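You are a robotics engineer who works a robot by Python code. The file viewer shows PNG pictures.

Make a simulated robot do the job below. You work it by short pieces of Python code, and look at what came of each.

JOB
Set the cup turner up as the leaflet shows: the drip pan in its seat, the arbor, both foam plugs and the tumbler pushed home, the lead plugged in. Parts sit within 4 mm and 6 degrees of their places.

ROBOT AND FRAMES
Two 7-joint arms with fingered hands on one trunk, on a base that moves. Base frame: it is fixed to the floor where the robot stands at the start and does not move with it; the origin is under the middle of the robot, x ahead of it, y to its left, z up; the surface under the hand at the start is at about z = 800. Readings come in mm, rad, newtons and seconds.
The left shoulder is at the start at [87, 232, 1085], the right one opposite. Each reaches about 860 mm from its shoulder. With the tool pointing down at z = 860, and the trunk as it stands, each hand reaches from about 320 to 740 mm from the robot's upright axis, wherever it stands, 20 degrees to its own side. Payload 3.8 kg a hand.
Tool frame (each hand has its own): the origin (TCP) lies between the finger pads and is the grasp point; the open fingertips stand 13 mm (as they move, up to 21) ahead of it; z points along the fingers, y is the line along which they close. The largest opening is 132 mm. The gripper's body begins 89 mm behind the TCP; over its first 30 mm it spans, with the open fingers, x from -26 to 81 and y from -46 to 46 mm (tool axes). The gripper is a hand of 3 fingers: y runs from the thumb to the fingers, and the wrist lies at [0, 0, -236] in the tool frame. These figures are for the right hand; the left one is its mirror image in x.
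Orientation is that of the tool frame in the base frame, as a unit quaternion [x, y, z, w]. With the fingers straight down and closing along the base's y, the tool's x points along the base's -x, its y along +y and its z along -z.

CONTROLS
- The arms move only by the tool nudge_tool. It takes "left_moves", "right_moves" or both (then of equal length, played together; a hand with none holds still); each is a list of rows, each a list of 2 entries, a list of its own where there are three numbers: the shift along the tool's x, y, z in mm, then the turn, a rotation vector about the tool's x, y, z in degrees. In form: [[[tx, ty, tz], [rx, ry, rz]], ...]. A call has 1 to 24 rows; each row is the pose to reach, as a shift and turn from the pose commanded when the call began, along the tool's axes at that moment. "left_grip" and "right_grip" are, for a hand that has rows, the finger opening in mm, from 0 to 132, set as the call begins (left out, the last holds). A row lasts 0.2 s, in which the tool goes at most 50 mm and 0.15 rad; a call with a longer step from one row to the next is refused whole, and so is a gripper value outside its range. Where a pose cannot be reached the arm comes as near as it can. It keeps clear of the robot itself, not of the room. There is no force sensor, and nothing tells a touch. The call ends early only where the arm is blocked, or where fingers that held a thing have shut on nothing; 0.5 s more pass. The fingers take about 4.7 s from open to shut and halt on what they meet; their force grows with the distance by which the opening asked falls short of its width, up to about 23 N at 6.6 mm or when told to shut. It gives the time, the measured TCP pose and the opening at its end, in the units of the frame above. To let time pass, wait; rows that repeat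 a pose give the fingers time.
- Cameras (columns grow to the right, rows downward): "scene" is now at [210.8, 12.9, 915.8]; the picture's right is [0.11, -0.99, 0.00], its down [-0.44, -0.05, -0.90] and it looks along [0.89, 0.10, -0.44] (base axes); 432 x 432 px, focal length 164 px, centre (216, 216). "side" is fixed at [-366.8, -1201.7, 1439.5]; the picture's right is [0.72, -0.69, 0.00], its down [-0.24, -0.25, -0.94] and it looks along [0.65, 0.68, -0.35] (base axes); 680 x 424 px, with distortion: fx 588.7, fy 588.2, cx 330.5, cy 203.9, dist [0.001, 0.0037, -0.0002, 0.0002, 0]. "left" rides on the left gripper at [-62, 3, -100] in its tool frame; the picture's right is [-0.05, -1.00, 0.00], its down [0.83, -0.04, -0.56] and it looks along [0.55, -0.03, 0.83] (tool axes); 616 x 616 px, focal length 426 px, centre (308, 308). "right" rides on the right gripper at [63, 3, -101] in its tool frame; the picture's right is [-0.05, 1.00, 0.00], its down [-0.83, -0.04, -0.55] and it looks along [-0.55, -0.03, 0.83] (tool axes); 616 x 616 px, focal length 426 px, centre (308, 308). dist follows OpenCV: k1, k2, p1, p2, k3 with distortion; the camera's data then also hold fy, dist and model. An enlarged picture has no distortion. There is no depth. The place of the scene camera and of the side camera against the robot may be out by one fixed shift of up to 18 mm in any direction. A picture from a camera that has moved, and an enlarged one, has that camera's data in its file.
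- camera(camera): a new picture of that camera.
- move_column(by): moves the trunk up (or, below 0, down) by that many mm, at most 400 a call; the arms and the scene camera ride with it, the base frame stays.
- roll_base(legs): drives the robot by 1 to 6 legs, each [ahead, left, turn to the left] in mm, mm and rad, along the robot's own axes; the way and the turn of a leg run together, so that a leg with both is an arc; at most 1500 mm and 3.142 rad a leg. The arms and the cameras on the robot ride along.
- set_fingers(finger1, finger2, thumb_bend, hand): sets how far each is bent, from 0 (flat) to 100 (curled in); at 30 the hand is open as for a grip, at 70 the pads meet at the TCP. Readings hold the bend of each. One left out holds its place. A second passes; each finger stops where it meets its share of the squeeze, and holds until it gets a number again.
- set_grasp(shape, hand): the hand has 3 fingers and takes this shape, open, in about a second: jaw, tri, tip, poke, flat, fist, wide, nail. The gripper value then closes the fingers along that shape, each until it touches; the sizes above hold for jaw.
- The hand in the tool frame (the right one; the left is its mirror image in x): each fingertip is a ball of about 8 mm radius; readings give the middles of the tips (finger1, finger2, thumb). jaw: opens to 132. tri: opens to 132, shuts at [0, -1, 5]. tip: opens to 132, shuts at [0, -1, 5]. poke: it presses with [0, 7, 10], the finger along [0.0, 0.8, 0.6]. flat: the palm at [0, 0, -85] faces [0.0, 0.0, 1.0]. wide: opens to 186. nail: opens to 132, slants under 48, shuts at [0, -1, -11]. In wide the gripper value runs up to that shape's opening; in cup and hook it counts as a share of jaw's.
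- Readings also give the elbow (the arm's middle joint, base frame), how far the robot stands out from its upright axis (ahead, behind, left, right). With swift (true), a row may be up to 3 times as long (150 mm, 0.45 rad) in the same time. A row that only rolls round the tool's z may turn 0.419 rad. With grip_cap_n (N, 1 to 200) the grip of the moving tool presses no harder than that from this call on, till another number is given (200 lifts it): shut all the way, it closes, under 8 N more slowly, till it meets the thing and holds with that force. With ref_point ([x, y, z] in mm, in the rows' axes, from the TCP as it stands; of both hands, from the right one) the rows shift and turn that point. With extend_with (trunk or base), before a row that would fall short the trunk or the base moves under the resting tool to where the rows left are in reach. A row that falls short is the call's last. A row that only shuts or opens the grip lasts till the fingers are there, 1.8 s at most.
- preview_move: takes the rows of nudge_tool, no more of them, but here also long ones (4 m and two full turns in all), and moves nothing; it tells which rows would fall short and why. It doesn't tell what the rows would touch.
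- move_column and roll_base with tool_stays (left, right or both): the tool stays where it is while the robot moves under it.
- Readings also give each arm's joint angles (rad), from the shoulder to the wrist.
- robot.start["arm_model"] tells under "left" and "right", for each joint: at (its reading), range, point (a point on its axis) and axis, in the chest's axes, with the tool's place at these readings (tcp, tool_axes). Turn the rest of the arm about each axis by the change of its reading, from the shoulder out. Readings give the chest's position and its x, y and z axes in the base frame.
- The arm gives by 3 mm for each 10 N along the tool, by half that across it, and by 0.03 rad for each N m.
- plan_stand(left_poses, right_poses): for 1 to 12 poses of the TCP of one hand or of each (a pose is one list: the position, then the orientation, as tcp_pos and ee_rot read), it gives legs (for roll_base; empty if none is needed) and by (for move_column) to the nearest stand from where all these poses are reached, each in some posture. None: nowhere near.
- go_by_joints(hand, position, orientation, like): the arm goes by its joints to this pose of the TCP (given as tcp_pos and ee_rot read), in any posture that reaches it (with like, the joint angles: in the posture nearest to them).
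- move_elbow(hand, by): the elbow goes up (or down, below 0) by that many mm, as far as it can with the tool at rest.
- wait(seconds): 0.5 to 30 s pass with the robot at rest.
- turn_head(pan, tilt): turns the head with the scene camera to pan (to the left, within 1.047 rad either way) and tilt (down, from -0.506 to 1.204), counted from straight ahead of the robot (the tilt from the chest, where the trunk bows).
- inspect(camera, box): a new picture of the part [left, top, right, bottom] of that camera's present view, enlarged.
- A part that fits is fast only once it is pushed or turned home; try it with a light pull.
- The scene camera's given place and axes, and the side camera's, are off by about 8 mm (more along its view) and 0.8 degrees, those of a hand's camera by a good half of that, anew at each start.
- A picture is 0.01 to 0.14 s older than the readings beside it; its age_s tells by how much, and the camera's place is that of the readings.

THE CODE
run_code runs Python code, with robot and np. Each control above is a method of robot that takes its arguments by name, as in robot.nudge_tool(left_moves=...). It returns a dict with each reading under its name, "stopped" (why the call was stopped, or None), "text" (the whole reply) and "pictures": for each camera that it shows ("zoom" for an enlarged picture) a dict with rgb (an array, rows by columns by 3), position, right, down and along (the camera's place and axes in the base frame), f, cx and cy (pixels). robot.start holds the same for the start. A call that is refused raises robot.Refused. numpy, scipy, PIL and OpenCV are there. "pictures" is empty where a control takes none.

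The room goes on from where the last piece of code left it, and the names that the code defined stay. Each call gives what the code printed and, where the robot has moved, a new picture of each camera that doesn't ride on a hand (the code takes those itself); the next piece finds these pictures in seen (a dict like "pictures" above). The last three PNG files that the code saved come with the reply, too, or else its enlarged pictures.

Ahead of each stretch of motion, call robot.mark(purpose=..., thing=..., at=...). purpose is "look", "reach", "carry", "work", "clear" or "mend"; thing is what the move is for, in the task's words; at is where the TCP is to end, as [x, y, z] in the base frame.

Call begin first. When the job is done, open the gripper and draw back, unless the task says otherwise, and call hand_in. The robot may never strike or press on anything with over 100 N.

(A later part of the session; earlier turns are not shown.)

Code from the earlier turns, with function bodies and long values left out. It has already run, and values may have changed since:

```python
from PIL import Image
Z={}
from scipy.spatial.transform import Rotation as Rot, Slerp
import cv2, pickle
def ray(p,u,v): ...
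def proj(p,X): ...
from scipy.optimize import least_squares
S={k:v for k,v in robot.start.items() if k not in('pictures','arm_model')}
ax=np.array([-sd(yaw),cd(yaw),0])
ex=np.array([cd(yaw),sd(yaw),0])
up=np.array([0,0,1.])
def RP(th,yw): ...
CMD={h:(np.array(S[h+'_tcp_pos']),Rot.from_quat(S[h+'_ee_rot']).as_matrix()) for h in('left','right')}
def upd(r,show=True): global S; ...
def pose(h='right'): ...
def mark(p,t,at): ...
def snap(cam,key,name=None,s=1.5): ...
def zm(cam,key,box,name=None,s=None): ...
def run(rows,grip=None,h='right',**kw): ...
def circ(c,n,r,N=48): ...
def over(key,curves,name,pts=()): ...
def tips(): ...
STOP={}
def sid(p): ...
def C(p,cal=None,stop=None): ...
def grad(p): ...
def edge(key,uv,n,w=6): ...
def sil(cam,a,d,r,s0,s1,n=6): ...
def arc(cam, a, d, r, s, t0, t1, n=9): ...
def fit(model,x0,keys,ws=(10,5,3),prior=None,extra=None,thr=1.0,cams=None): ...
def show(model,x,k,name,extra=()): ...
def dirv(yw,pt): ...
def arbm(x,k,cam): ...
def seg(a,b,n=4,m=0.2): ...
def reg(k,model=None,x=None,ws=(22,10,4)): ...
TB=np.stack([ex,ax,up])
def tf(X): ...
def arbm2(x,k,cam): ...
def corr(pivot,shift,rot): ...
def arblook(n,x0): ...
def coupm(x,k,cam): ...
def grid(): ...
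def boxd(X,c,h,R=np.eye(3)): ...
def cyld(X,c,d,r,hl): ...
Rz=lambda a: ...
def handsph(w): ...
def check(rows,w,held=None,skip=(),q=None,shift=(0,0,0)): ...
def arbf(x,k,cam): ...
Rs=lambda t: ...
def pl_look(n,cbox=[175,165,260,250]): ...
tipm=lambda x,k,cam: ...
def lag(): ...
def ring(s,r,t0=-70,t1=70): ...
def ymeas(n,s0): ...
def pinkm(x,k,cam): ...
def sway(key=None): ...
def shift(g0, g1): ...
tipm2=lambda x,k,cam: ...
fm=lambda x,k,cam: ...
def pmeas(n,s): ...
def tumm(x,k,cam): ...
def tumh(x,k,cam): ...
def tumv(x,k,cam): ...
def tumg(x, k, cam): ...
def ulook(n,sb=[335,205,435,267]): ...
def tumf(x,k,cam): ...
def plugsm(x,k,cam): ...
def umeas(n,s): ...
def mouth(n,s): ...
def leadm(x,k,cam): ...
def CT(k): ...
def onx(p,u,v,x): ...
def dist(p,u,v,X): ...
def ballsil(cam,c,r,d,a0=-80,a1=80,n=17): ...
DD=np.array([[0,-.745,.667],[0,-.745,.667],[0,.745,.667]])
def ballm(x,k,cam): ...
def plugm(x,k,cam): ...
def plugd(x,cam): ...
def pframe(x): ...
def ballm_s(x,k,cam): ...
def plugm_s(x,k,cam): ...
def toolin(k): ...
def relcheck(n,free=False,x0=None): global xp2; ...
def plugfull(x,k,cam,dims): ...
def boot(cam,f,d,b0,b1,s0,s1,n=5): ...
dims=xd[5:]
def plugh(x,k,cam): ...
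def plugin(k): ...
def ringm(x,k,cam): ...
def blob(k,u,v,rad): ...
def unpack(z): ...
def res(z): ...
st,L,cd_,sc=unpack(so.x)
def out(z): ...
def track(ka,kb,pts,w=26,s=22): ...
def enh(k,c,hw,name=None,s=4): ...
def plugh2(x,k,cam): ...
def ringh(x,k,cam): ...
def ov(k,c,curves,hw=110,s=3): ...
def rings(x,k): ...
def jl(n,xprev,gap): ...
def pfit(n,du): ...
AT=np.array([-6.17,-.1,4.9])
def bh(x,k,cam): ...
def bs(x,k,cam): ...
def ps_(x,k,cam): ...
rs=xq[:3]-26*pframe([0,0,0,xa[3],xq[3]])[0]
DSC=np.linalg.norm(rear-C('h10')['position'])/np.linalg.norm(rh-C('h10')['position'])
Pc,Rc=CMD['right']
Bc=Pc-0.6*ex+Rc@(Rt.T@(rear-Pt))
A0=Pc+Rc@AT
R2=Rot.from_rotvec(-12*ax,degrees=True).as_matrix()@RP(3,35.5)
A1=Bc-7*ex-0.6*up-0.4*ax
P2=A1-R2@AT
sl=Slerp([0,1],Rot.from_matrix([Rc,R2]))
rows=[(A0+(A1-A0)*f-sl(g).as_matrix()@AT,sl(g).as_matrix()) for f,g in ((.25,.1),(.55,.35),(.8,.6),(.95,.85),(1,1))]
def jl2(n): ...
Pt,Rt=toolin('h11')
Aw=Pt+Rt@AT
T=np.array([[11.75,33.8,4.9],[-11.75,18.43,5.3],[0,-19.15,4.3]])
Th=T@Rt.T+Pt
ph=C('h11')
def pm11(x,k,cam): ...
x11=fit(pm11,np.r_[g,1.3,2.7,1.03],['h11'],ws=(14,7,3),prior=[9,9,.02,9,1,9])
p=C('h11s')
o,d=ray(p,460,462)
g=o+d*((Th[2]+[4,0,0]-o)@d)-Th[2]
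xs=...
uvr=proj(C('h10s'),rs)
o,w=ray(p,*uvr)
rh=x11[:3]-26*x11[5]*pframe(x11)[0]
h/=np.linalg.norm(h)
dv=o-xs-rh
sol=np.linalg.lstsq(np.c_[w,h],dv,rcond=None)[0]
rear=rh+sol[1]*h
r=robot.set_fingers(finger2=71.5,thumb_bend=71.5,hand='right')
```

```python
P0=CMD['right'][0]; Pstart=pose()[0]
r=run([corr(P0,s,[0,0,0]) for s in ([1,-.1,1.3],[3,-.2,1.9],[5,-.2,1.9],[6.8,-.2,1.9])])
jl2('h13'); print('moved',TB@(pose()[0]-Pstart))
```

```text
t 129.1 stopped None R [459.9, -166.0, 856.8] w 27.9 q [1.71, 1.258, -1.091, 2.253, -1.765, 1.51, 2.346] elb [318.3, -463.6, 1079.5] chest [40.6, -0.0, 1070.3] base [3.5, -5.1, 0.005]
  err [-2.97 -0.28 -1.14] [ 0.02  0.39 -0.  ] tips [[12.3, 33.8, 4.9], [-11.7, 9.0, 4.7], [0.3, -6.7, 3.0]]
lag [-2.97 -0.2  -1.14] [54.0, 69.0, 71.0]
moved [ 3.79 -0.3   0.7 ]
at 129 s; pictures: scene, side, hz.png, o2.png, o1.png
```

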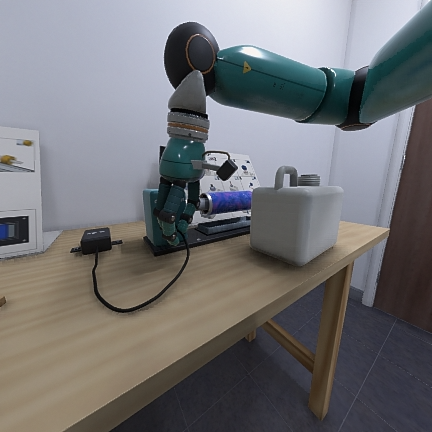

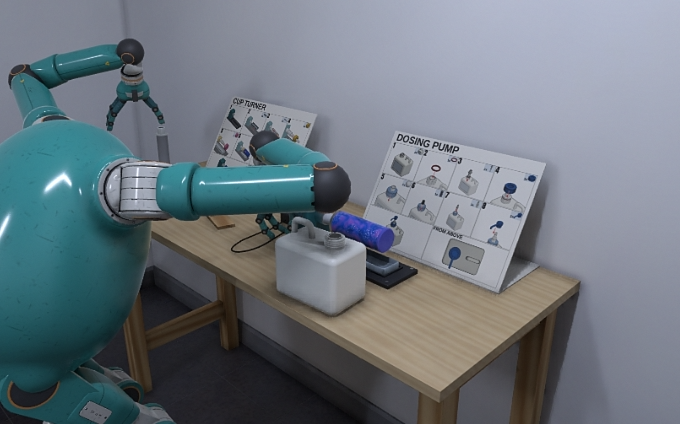

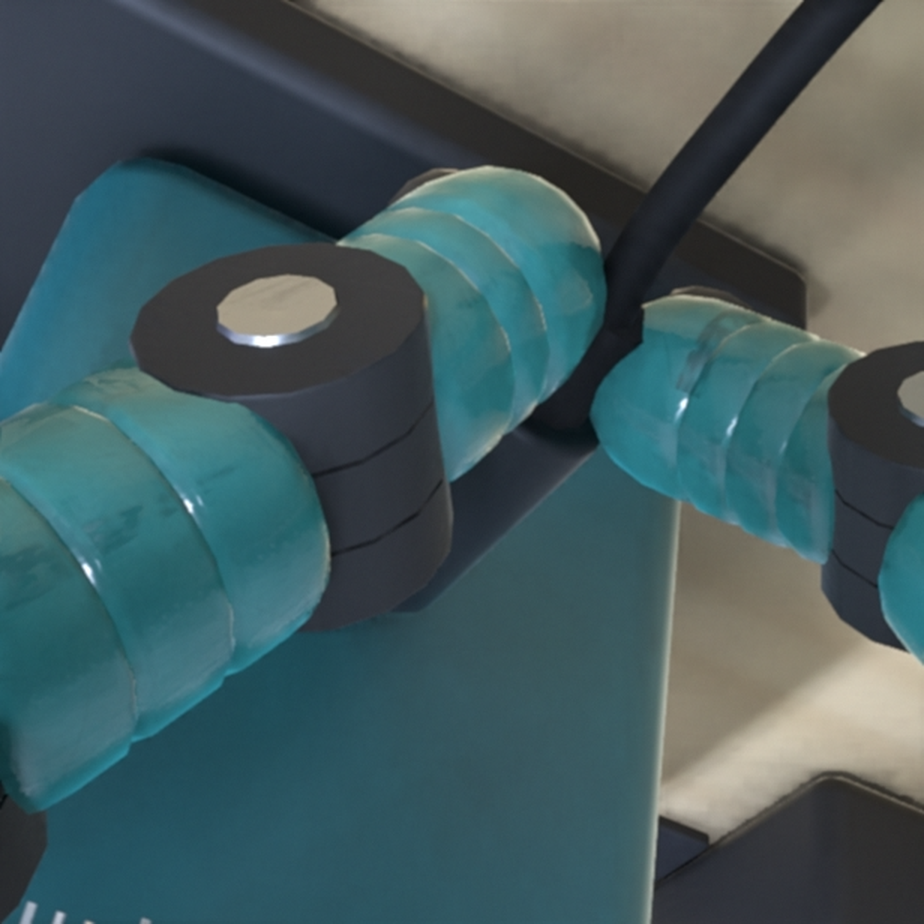

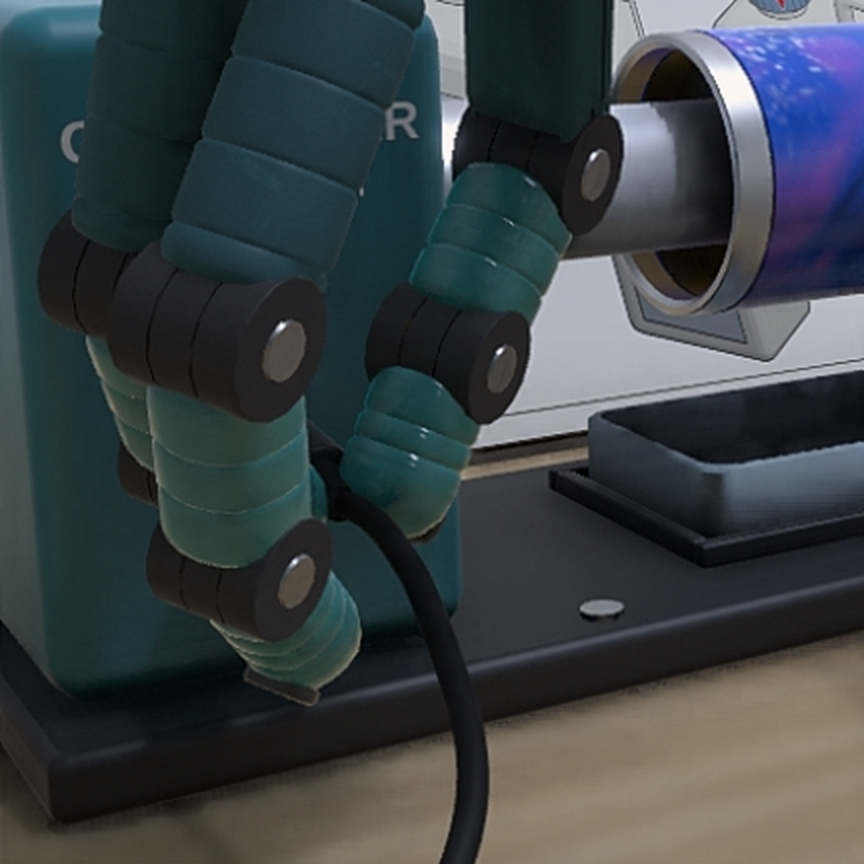

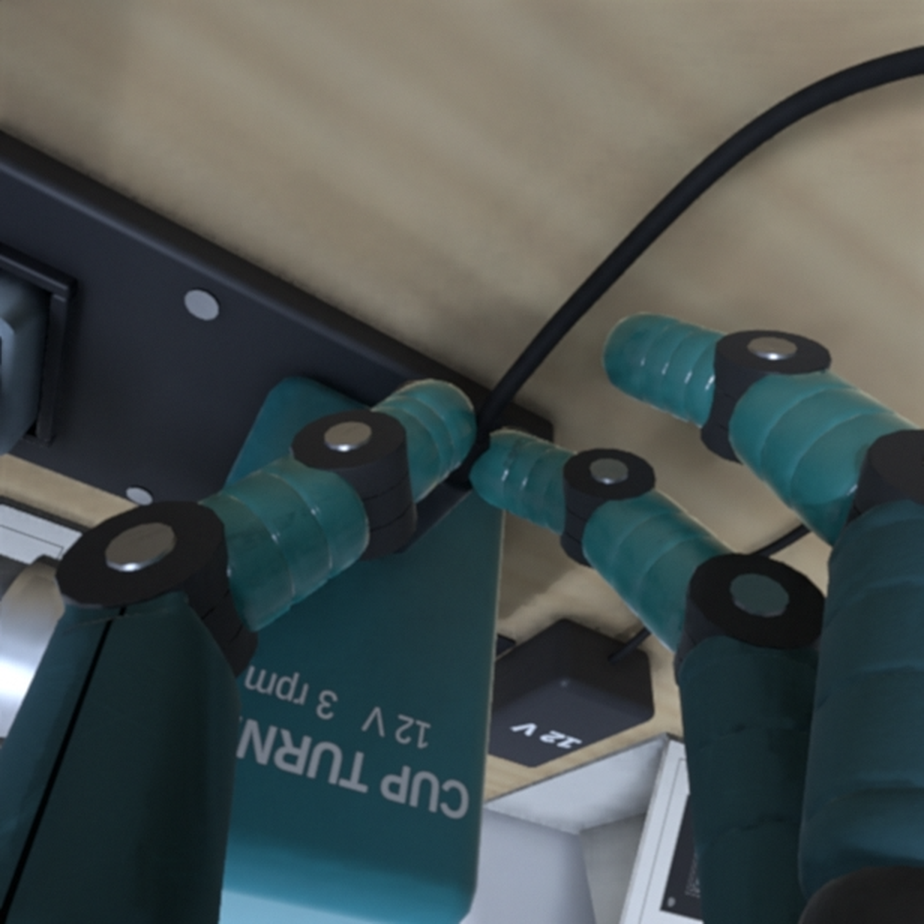

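```python
def gray(k): return cv2.cvtColor(np.asarray(Z[k]['rgb']).astype(np.uint8),cv2.COLOR_RGB2GRAY)
JW=L['jack']; h5c=C('h5f',stop=st)
def onface(p,u,v):
    o,d=ray(p,u,v); return o+d*((JW-o)@ex)/(d@ex)
def rect(p,s=8):
    yy,zz=np.meshgrid(np.arange(32,-32,-1/s),np.arange(58,32,-1/s)); X=JW+yy[...,None]*ax+zz[...,None]*up
    uv=proj(p,X.reshape(-1,3)).reshape(*yy.shape,2)-.5
    g=cv2.cvtColor(np.asarray(p['rgb']).astype(np.uint8),cv2.COLOR_RGB2GRAY)
    return cv2.remap(g,uv[...,0].astype(np.float32),uv[...,1].astype(np.float32),cv2.INTER_CUBIC),X
ref,XR=rect(h5c)
def regm(k,lms):
    s=sid(Z[k]); z=np.zeros(6)
    def solve(ob,z):
        def f(z):
            p=C(k,stop={s:z}); return np.concatenate([(proj(p,X)-uv)/sg for X,uv,sg in ob]+[z[:3]/3,z[3:]/.5])
        so=least_squares(f,z,loss='soft_l1'); return so.x,np.abs(so.fun).max()
    ob0=[(L[n],np.array(uv,float),.7 if n=='screw1' else 1.5) for n,uv in lms.items()]; z,_=solve(ob0,z)
    for it in range(3):
        p=C(k,stop={s:z}); im,_=rect(p); ob=list(ob0)
        for (u,v) in [(70,75),(160,75),(256,75),(350,75),(440,75),(150,150),(260,150),(360,150)]:
            w,h_,sr=38,24,26; m=cv2.matchTemplate(im[v-h_-sr:v+h_+sr,u-w-sr:u+w+sr],ref[v-h_:v+h_,u-w:u+w],cv2.TM_CCOEFF_NORMED)
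            m=cv2.resize(m,None,fx=5,fy=5,interpolation=cv2.INTER_CUBIC); j,i=np.unravel_index(m.argmax(),m.shape)
            if m.max()>.85: ob.append((XR[v,u],proj(p,XR[v,u]-ax*((i-2)/5-sr)/8-up*((j-2)/5-sr)/8),.7))
        z,e=solve(ob,z)
    STOP[s]=z; print(k,len(ob),z,round(e,1))
regm('h11f',dict(screw1=blob('h11f',201,315,24),ps=(498,652)) if False else dict(screw1=blob('h11f',201,315,24)))
regm('h12f',dict(screw1=blob('h12f',201,314,24))); regm('h13f',dict(screw1=blob('h13f',202,305,24),s2=blob('h13f',138,495,16)))
for k in ('h11f','h12f','h13f'):
    Pt,Rt=toolin(k); print(k,'pinch point rel jack',TB@(Pt+Rt@AT-JW))
def pj(x): # gap, yaw, pitch, offsets at the face
    d=pframe([0,0,0,1.55+x[1],x[2]])[0]; return np.r_[JW+x[3]*ax+x[4]*up-x[0]*d,1.55+x[1],x[2],1]
y11=fit(lambda x,k,cam:pm11(pj(x),k,cam),[4.2,-.5,3,0,0],['h11'],ws=(12,6,3),prior=[9,9,9,.3,.15])
def pm13(x,k,cam):
    o=pm11(pj(x),k,cam); f=pj(x)[:3]; d=pframe(pj(x))[0]
    return [o[1],o[3]]
over('h13',pm11(pj(y11+[-1.4,-2.4,-1,0,0]),0,C('h13')['position'])+[circ(JW,ex,3.83)],'o1.png'); over('h11',pm11(pj(y11),0,C('h11')['position'])+[circ(JW,ex,3.83)],'o2.png')
zm('right','h13z',[240,265,360,385]); im=np.asarray(Z['h13z']['rgb']).astype(float); Image.fromarray((255*np.clip(im/170,0,1)**.65).astype(np.uint8)).save('hz.png')
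```

```text
h11f 8 [ 1.01  1.29  0.29 -0.11 -0.16  0.1 ] 0.4
h12f 8 [ 1.95  1.48  0.27 -0.15 -0.08  0.1 ] 0.7
h13f 9 [ 2.07  1.48 -0.05 -0.16  0.27  0.22] 1.7
h11f pinch point rel jack [-36.83   0.59  -3.92]
h12f pinch point rel jack [-36.52   0.73  -3.84]
h13f pinch point rel jack [-33.75   1.22  -3.58]
fit [ 3.95 -0.62  4.52 -0.24 -0.1 ] {'h11': 0.1}
at 129 s; pictures: o1.png, o2.png, hz.png
```

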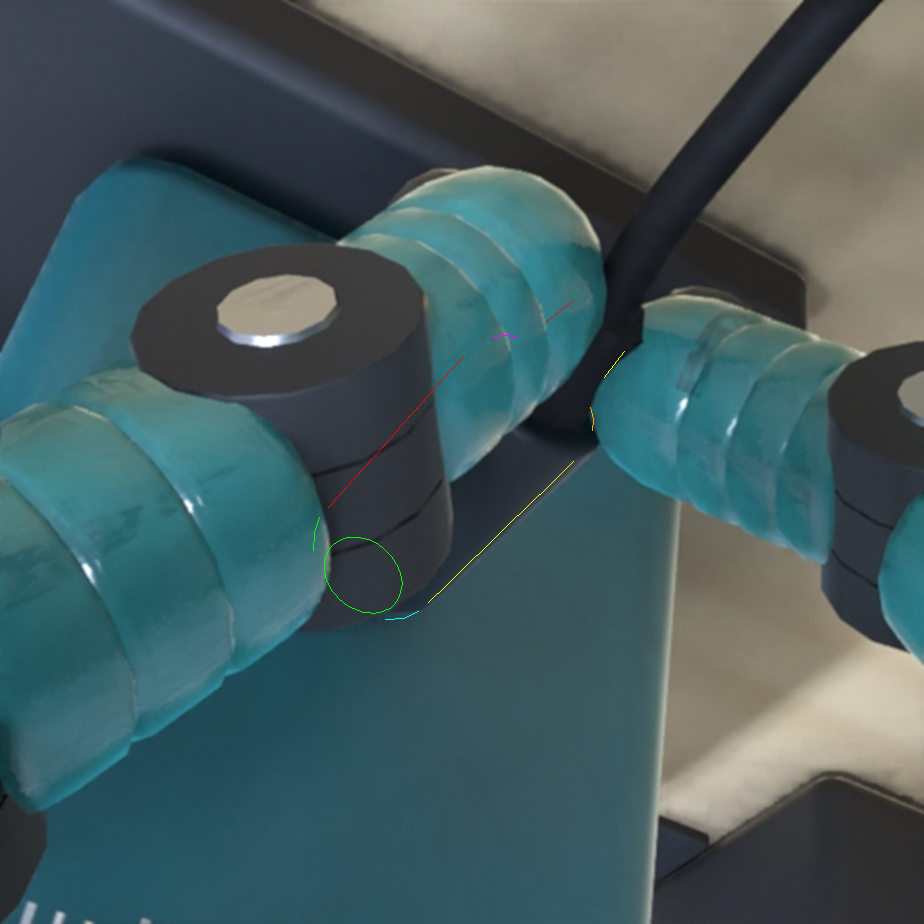

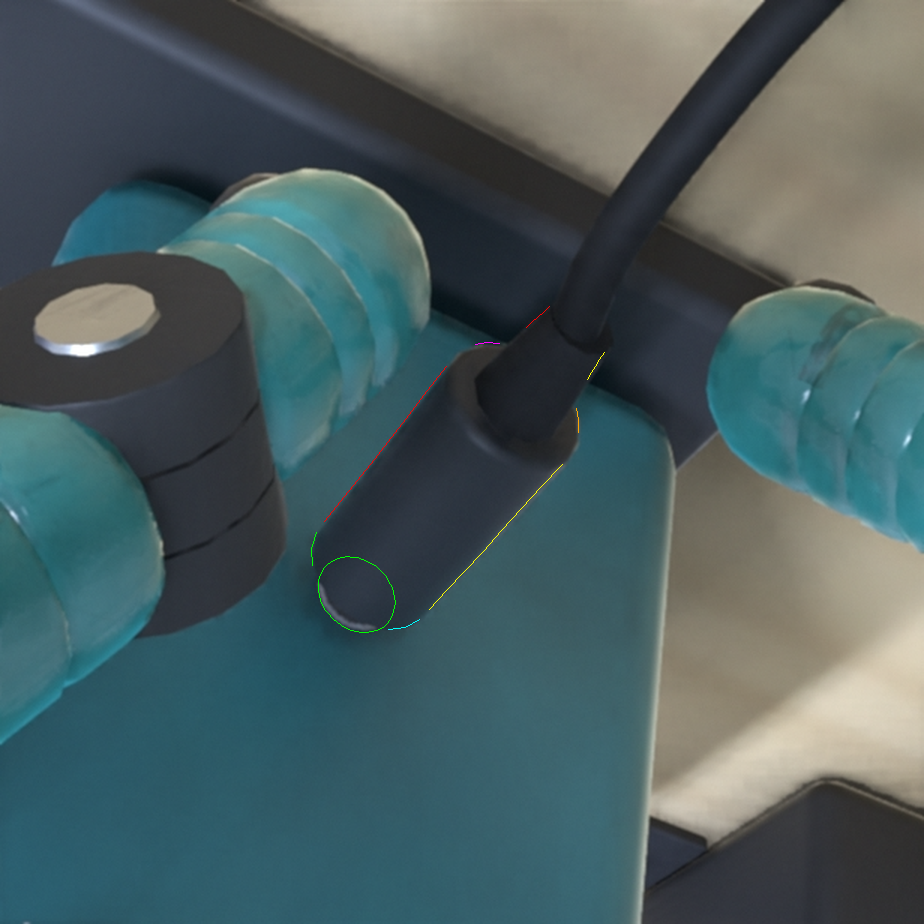

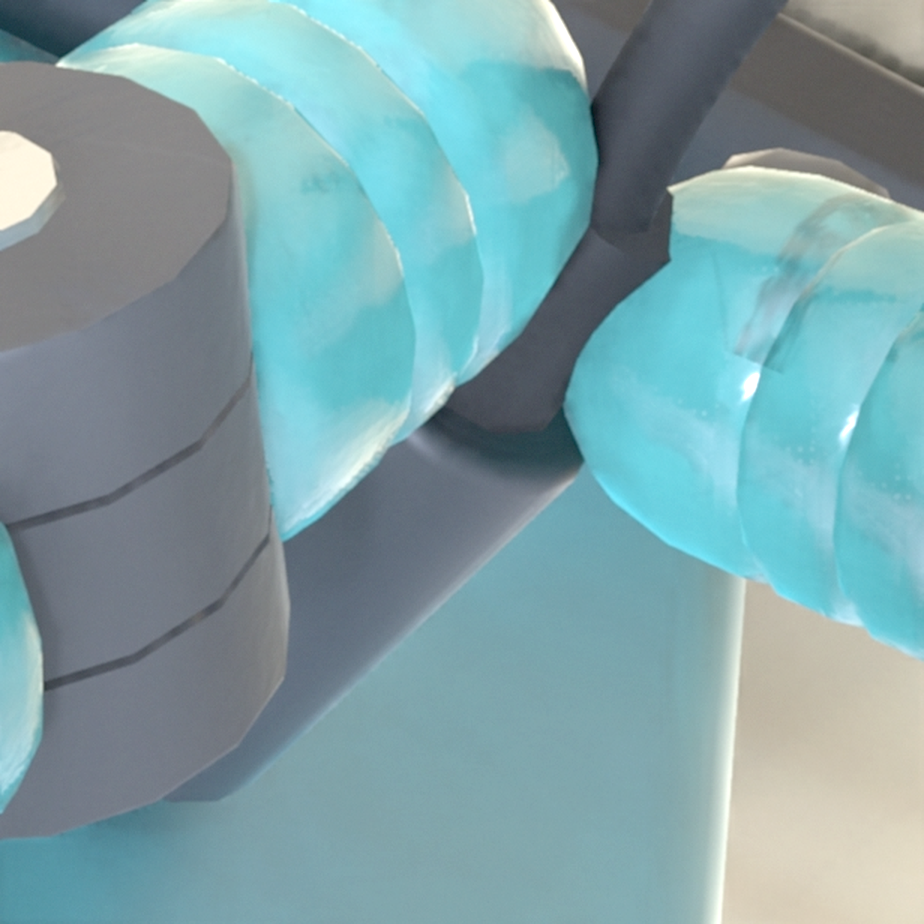

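```python
import os,glob
print(list(Z.keys()))
print(os.getcwd(),sorted(glob.glob('*.png'),key=os.path.getmtime))
def pm13(x,k,cam):
    o=pm11(pj(x),k,cam); f=pj(x)[:3]; d=pframe(pj(x))[0]
    return [o[1]]+arc(cam,f,d,6.11,0,-68,-52,3)
y13=fit(pm13,[3.8,-3.3,4.5,-.2,-.1],['h13z'],ws=(14,7,3),prior=[9,9,.3,.1,.1])
p=C('h13z'); f=pj(y13)[:3]; d=pframe(pj(y13))[0]; cam=p['position']
over('h13z',pm11(pj(y13),0,cam)+arc(cam,f,d,3.81,-26,-180,180,37)+arc(cam,f,d,2.63,-36,-180,180,37),'o1.png')
```

```text
['arb', 'lcoup', 'lcoup2', 's1', 's2', 's3', 'r_base', 'r_mot', 'r_tum', 'c_mot', 'c_tum', 'c_pan', 's_mot', 's_seat', 'l_pan', 'r_full', 'r_jug', 'r_plug', 's_arb', 'l_park', 'l_arb', 'r_mid', 'm1', 'm2', 'm3', 'r_pan', 'c_pan2', 't1', 't2', 'p1', 'r_pang', 'c_pan3', 'r_seat', 'c_seat', 's_seat2', 'k1', 'k2', 'c_seat2', 'r_seat3', 'c_seat3', 's_seat3', 'k3', 'r_seat4', 'k4', 'c_seat4', 's_seat4', 'k5', 'c_seat5', 's_seat5', 'c_seat6', 'r_arb', 'r_arb2', 'l_arb2', 's_arb2', 'r_arb3', 'l_arb3', 'r_arb3z', 'a1', 'a1z', 'a1c', 'a1cc', 'a1s', 'a2', 'a2z', 'a2c', 'a2cc', 'a2s', 'a3', 'a3z', 'a3c', 'a3cc', 'a3s', 'a4', 'a4z', 'a4c', 'a4cc', 'a4s', 'a5', 'a5z', 'a5c', 'a5cc', 'a5s', 'a6', 'a6z', 'a6c', 'a6cc', 'a6s', 'a7', 'a7z', 'a7c', 'a7cc', 'a7s', 'a8', 'a8z', 'a8c', 'a8cc', 'a8s', 'h_c', 'h_s', 'y1', 'y1c', 'y1s', 'y1z', 'b0c', 'b0s', 'y2z', 'y2', 'y2c', 'y3', 'y3c', 'y4', 'y4z', 'y4c', 'y4s', 'y4cz', 'y5', 'y5z', 'y5c', 'y5s', 'y6', 'y6z', 'y6c', 'y6s', 'y7', 'y7z', 'y7c', 'y7s', 'y8', 'y8z', 'y8c', 'y8s', 'y9', 'y9z', 'y9c', 'y9s', 'y10', 'y10z', 'y10c', 'y10s', 'pk_s', 'y11', 'y11z', 'y11c', 'y11s', 'y12', 'y12z', 'y12c', 'y12s', 'p1f', 'p1z', 'p1c', 'p2z', 'p2', 'p2s', 'p3', 'p4', 'p4z', 'p4c', 'p4s', 'p4zz', 'p4cz', 'p5', 'p5z', 'p5c', 'p5s', 'p5cz', 'p6', 'p6z', 'p6c',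 'p6s', 'p6cz', 'p7', 'p7z', 'p7c', 'p7s', 'p7cz', 'u1', 'u1c', 'u1s', 'u2', 'u3', 'u3c', 'u4', 'u5', 'u5c', 'u5cz', 'u5s', 'u5z', 'u6', 'u6c', 'u6cz', 'u6s', 'u6z', 'u7', 'u8', 'u8c', 'u8cz', 'u8s', 'u9', 'u9c', 'u9cz', 'u9s', 'u10', 'u10c', 'u10cz', 'u10s', 'u11', 'u11c', 'u11cz', 'u11s', 'j0', 'g1', 'g1c', 'g2', 'g2c', 'r_l1', 's_l1', 'd_l1', 'f1', 'pl2', 'sh1', 'h1', 'h1z', 'sh2', 'h1b', 'h1j', 'h2', 'h2s', 'h3', 'h3s', 'h4', 'h4f', 'h4s', 'h4j', 'h4c', 'h5f', 'h5j', 'h5', 'h5s', 'h6j', 'h6s', 'h6', 'h7', 'h7j', 'h7s', 'h8', 'h8j', 'h8s', 'h9', 'h9j', 'h9s', 'h10', 'h10j', 'h10s', 'h11', 'h11s', 'h11f', 'h12', 'h12s', 'h12f', 'h13', 'h13s', 'h13f', 'h13z']
/workdir/runs/start0 ['leaf.png', 'left.png', 'right.png', 'l3.png', 'l1.png', 'l2.png', 'r_l1.png', 's_l1.png', 'd_l1.png', 'f1.png', 'pl2.png', 'sh1.png', 'h1.png', 'h1z.png', 'sh2.png', 'h1j.png', 'o1.png', 'o2.png', 'hz.png']
fit [ 3.82 -4.84  4.5  -0.19 -0.09] {'h13z': 0.04}
at 129 s; pictures: o1.png
```

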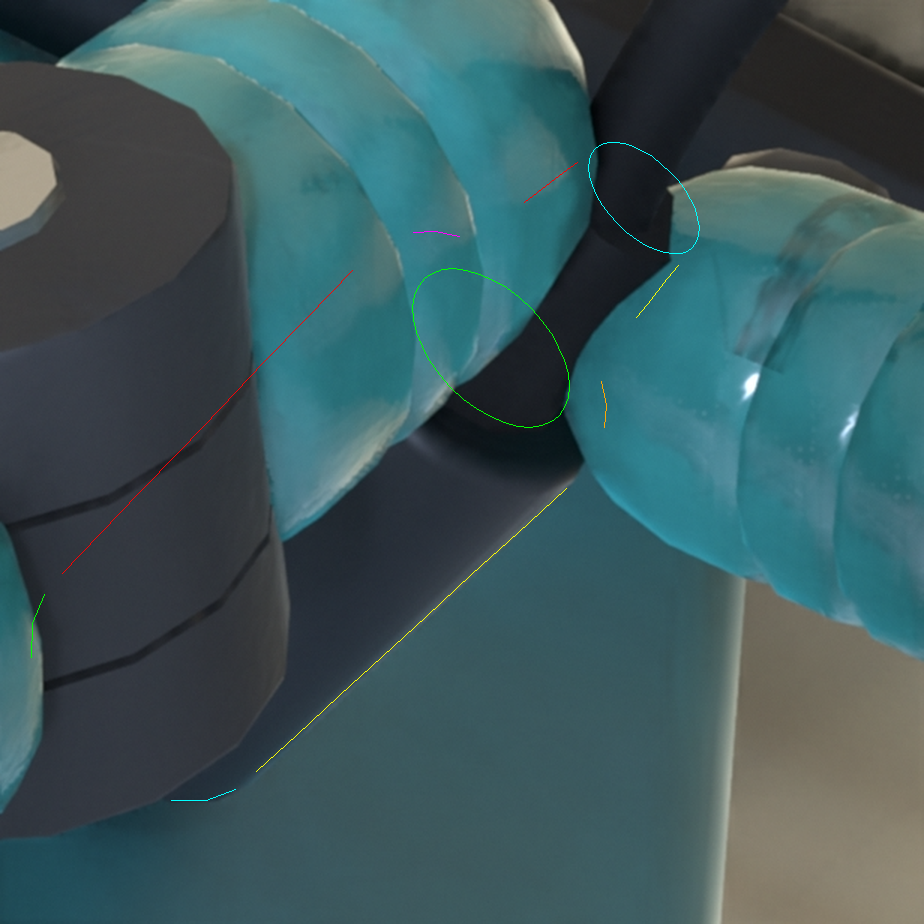

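View /workdir/runs/start0/leaf.png

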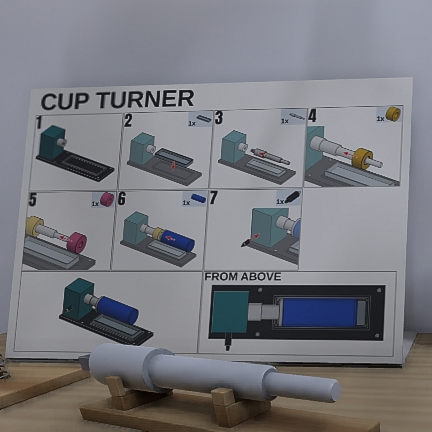

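```python
snap('left','lf1','o1.png'); zm('scene','lf2',[0,120,140,260],'o2.png')
```

```text
at 129 s; pictures: o1.png, o2.png
```

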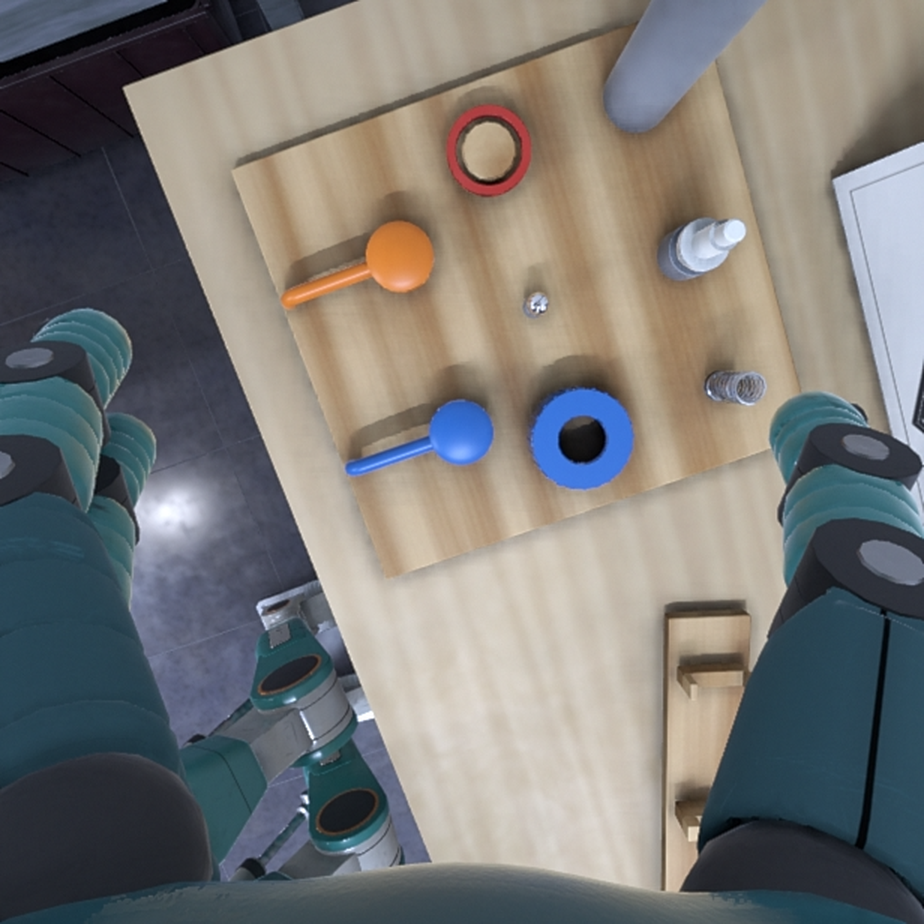

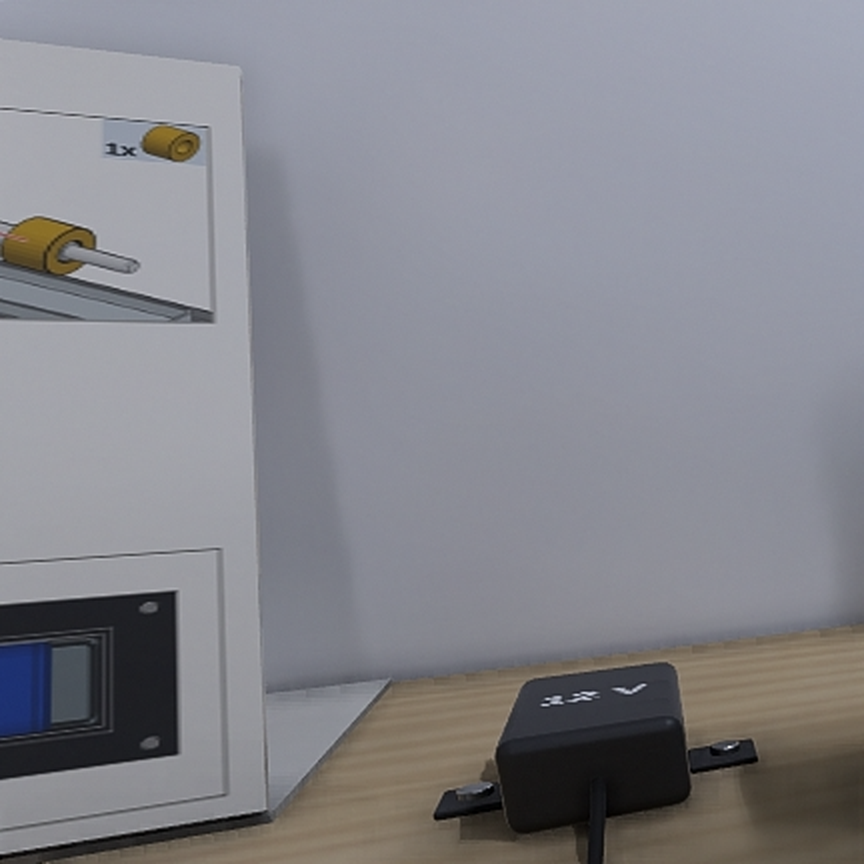

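```python
for a_,b_ in [('l1.png','o1.png'),('l2.png','o2.png'),('l3.png','hz.png')]:
    im=Image.open(a_); print(a_,im.size); im.resize((864,864*im.size[1]//im.size[0]),Image.LANCZOS).save(b_)
```

```text
l1.png (924, 924)
l2.png (864, 864)
l3.png (864, 864)
at 129 s; pictures: o1.png, o2.png, hz.png
```

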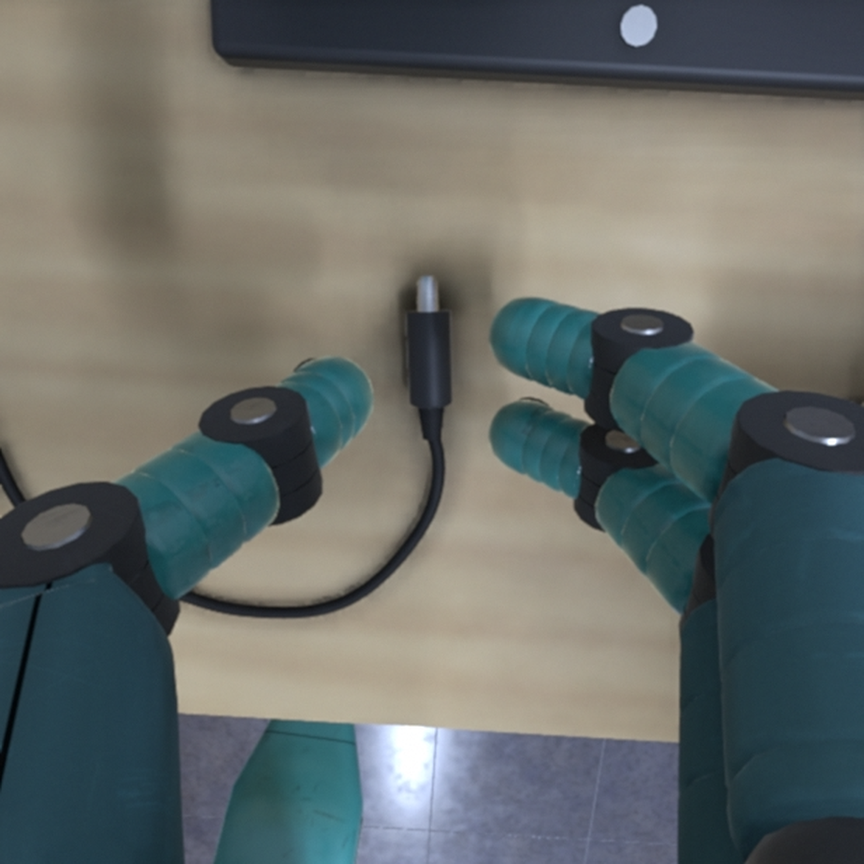

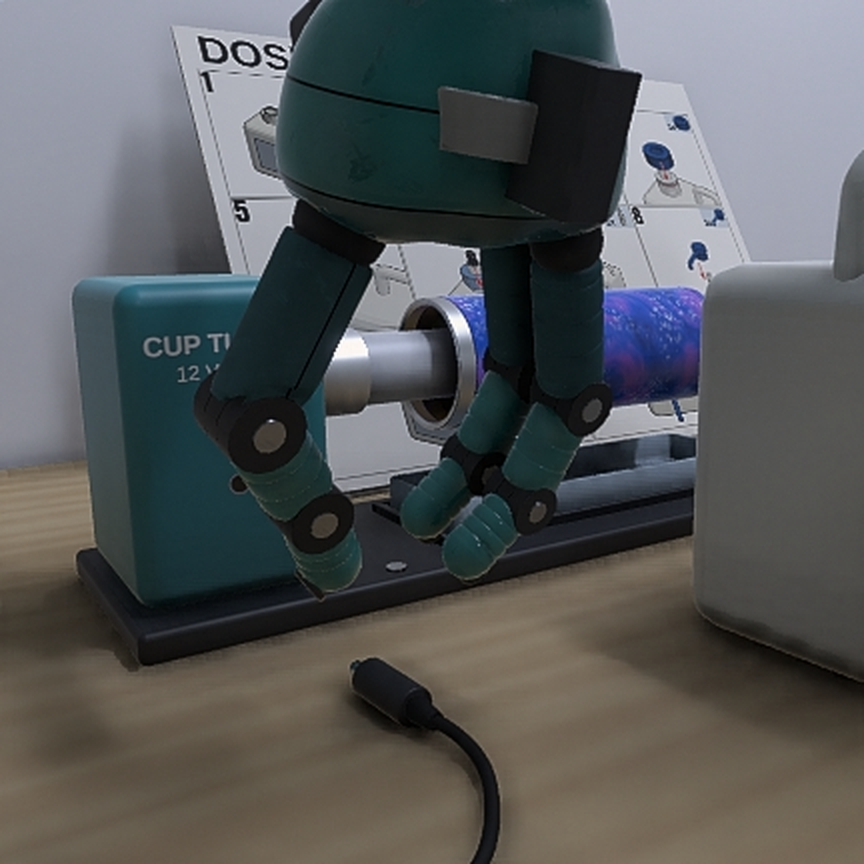

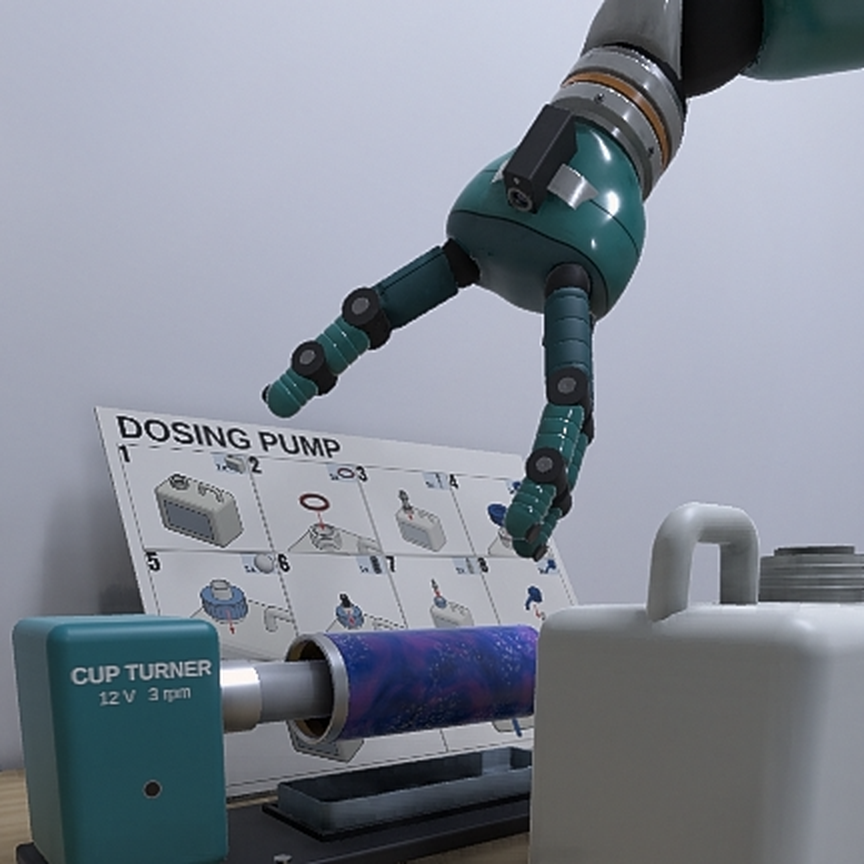

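```python
P0=CMD['right'][0]
mark('work','lead',P0+4*ex-2.8*ax+2.6*up)
r=run([corr(P0,s,[0,0,0]) for s in ([-.3,-1.4,1.3],[0,-2.7,2.6],[1,-2.7,2.6],[2.2,-2.7,2.6])])
def meas(n,y0,pr=.3):
    jl2(n); zm('right',n+'z',[240,265,360,385])
    p=C(n+'f',stop={sid(Z[n+'f']):STOP[sid(Z['h13f'])]}); u,v=proj(p,L['screw1']); 
    g=cv2.GaussianBlur(gray(n+'f'),(0,0),6)[int(v)-22:int(v)+22,int(u)-22:int(u)+22]; j,i=np.unravel_index(g.argmax(),g.shape)
    regm(n+'f',dict(screw1=blob(n+'f',int(u)-22+i,int(v)-22+j,24)))
    Pt,Rt=toolin(n+'f'); print('pinch point rel jack',TB@(Pt+Rt@AT-JW))
    p=C(n+'z'); cam=p['position']; cs=[]
    for gap in (0,):
        f=JW-gap*ex-.2*ax-.1*up; cs+=[sil(cam,f,ex,6.11,-26,0)[1]]+arc(cam,f,ex,6.11,0,-90,0)+arc(cam,f,ex,3.81,-26,-180,180,37)+arc(cam,f,ex,2.63,-36,-180,180,37)
    over(n+'z',cs,'o1.png'); im=np.asarray(Image.open('o1.png')).astype(float); Image.fromarray((255*np.clip(im/170,0,1)**.65).astype(np.uint8)).save('o1.png')
meas('h14',None)
```

```text
t 130.4 stopped None R [461.2, -168.2, 859.7] w 28.6 q [1.712, 1.267, -1.086, 2.246, -1.752, 1.51, 2.33] elb [317.2, -465.4, 1081.4] chest [40.4, -0.0, 1070.3] base [3.5, -5.1, 0.005]
  err [-3.94  0.16 -0.84] [-0.09  0.36 -0.02] tips [[12.3, 33.8, 4.9], [-11.7, 9.0, 4.7], [0.5, -7.7, 3.7]]
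lag [-3.93  0.27 -0.84] [54.0, 70.0, 71.0]
h14f 8 [ 0.06  0.28 -1.3  -0.13 -0.05  0.2 ] 0.4
pinch point rel jack [-30.99  -1.86  -0.66]
at 131 s; pictures: scene, side, hz.png, o2.png, o1.png
```

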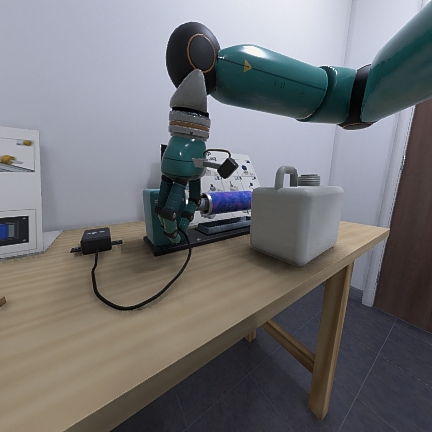

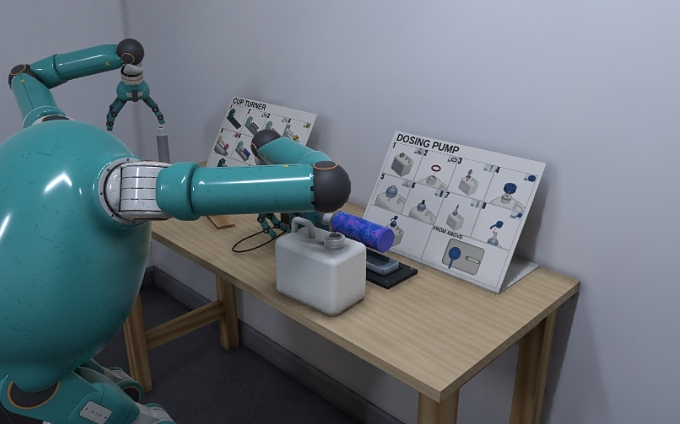

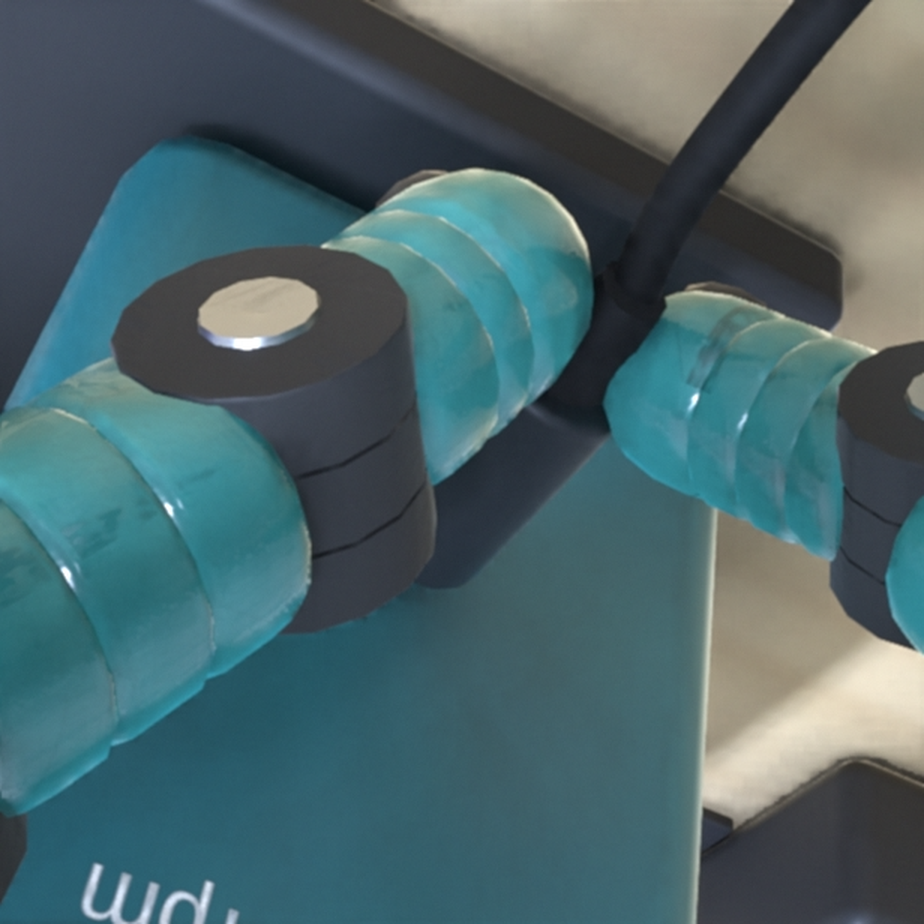

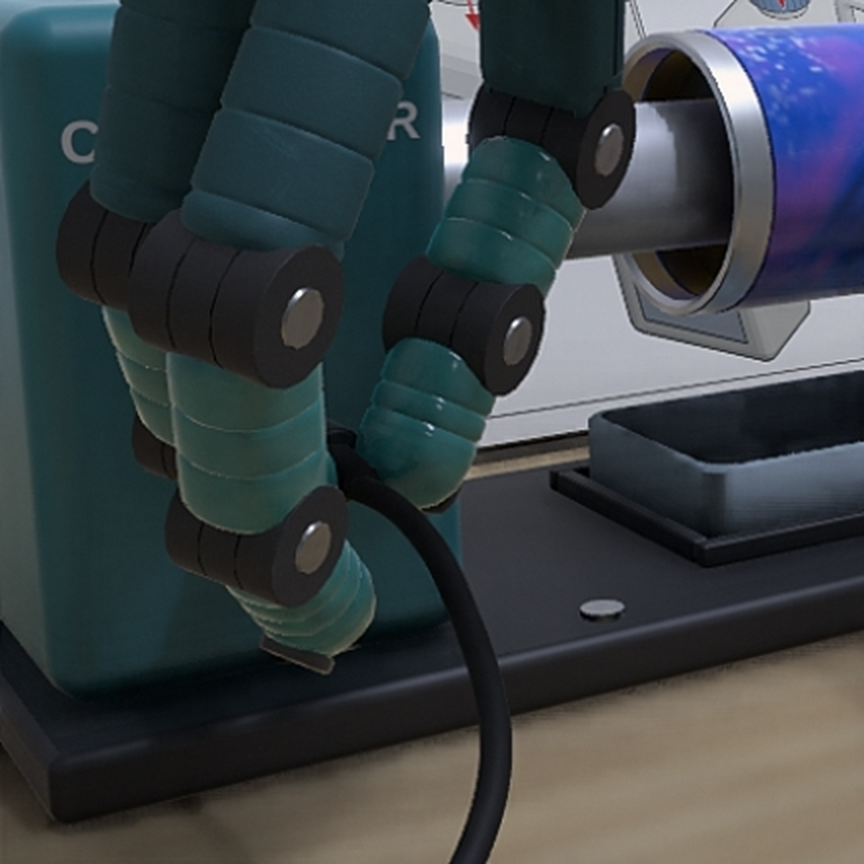

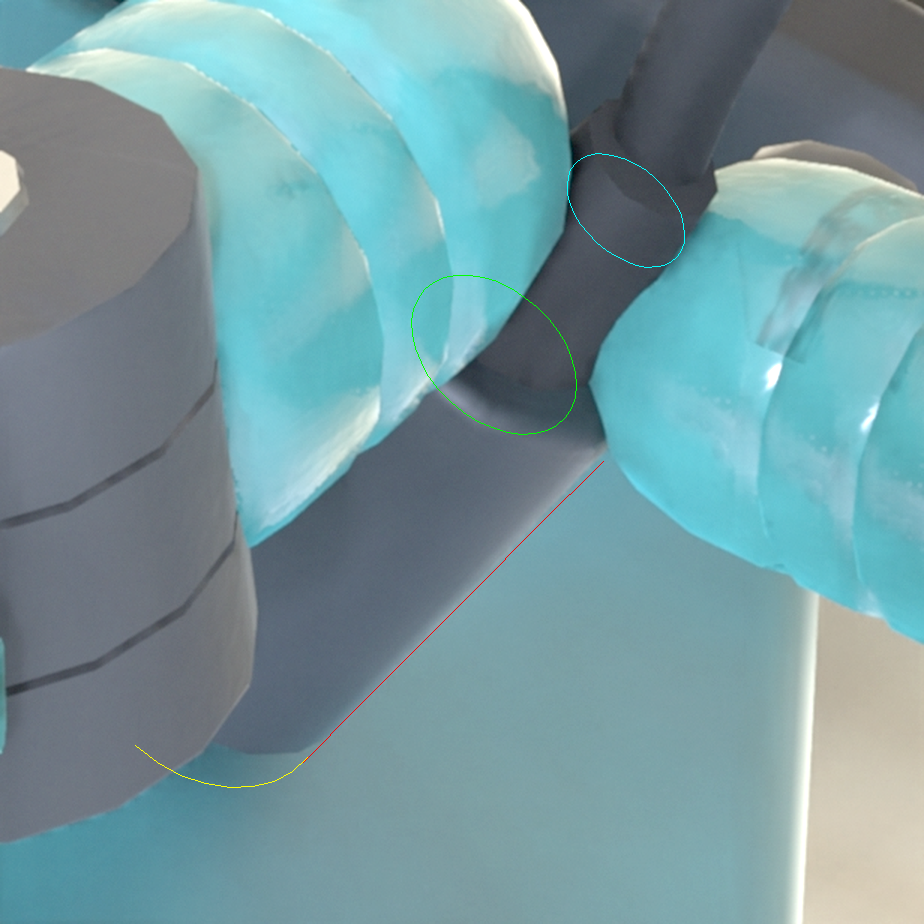

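```python
P0=CMD['right'][0]
r=run([corr(P0,s,[0,0,0]) for s in ([1.2,0,.1],[2.3,0,.2],[3.2,0,.2])])
meas('h15',None)
y14=fit(pm13,[2.7,0,0,-.2,-.1],['h14z'],ws=(14,7,3),prior=[9,9,.3,.1,.1])
```

```text
t 131.6 stopped None R [464.4, -168.5, 859.7] w 33.5 q [1.712, 1.265, -1.084, 2.236, -1.752, 1.508, 2.32] elb [316.2, -461.2, 1080.8] chest [40.5, 0.2, 1070.3] base [3.5, -5.1, 0.005]
  err [-3.94 -0.23 -1.04] [0.1  0.42 0.26] tips [[12.3, 33.8, 4.9], [-11.9, 8.4, 5.2], [0.3, -12.7, 3.6]]
lag [-3.94 -0.12 -1.04] [54.0, 70.0, 68.0]
h15f 9 [-0.38  0.83  0.13 -0.1   0.01  0.23] 0.5
pinch point rel jack [-28.72  -1.87  -0.31]
fit [ 3.1   0.87  0.   -0.22 -0.11] {'h14z': 0.04}
at 132 s; pictures: scene, side, hz.png, o2.png, o1.png
```

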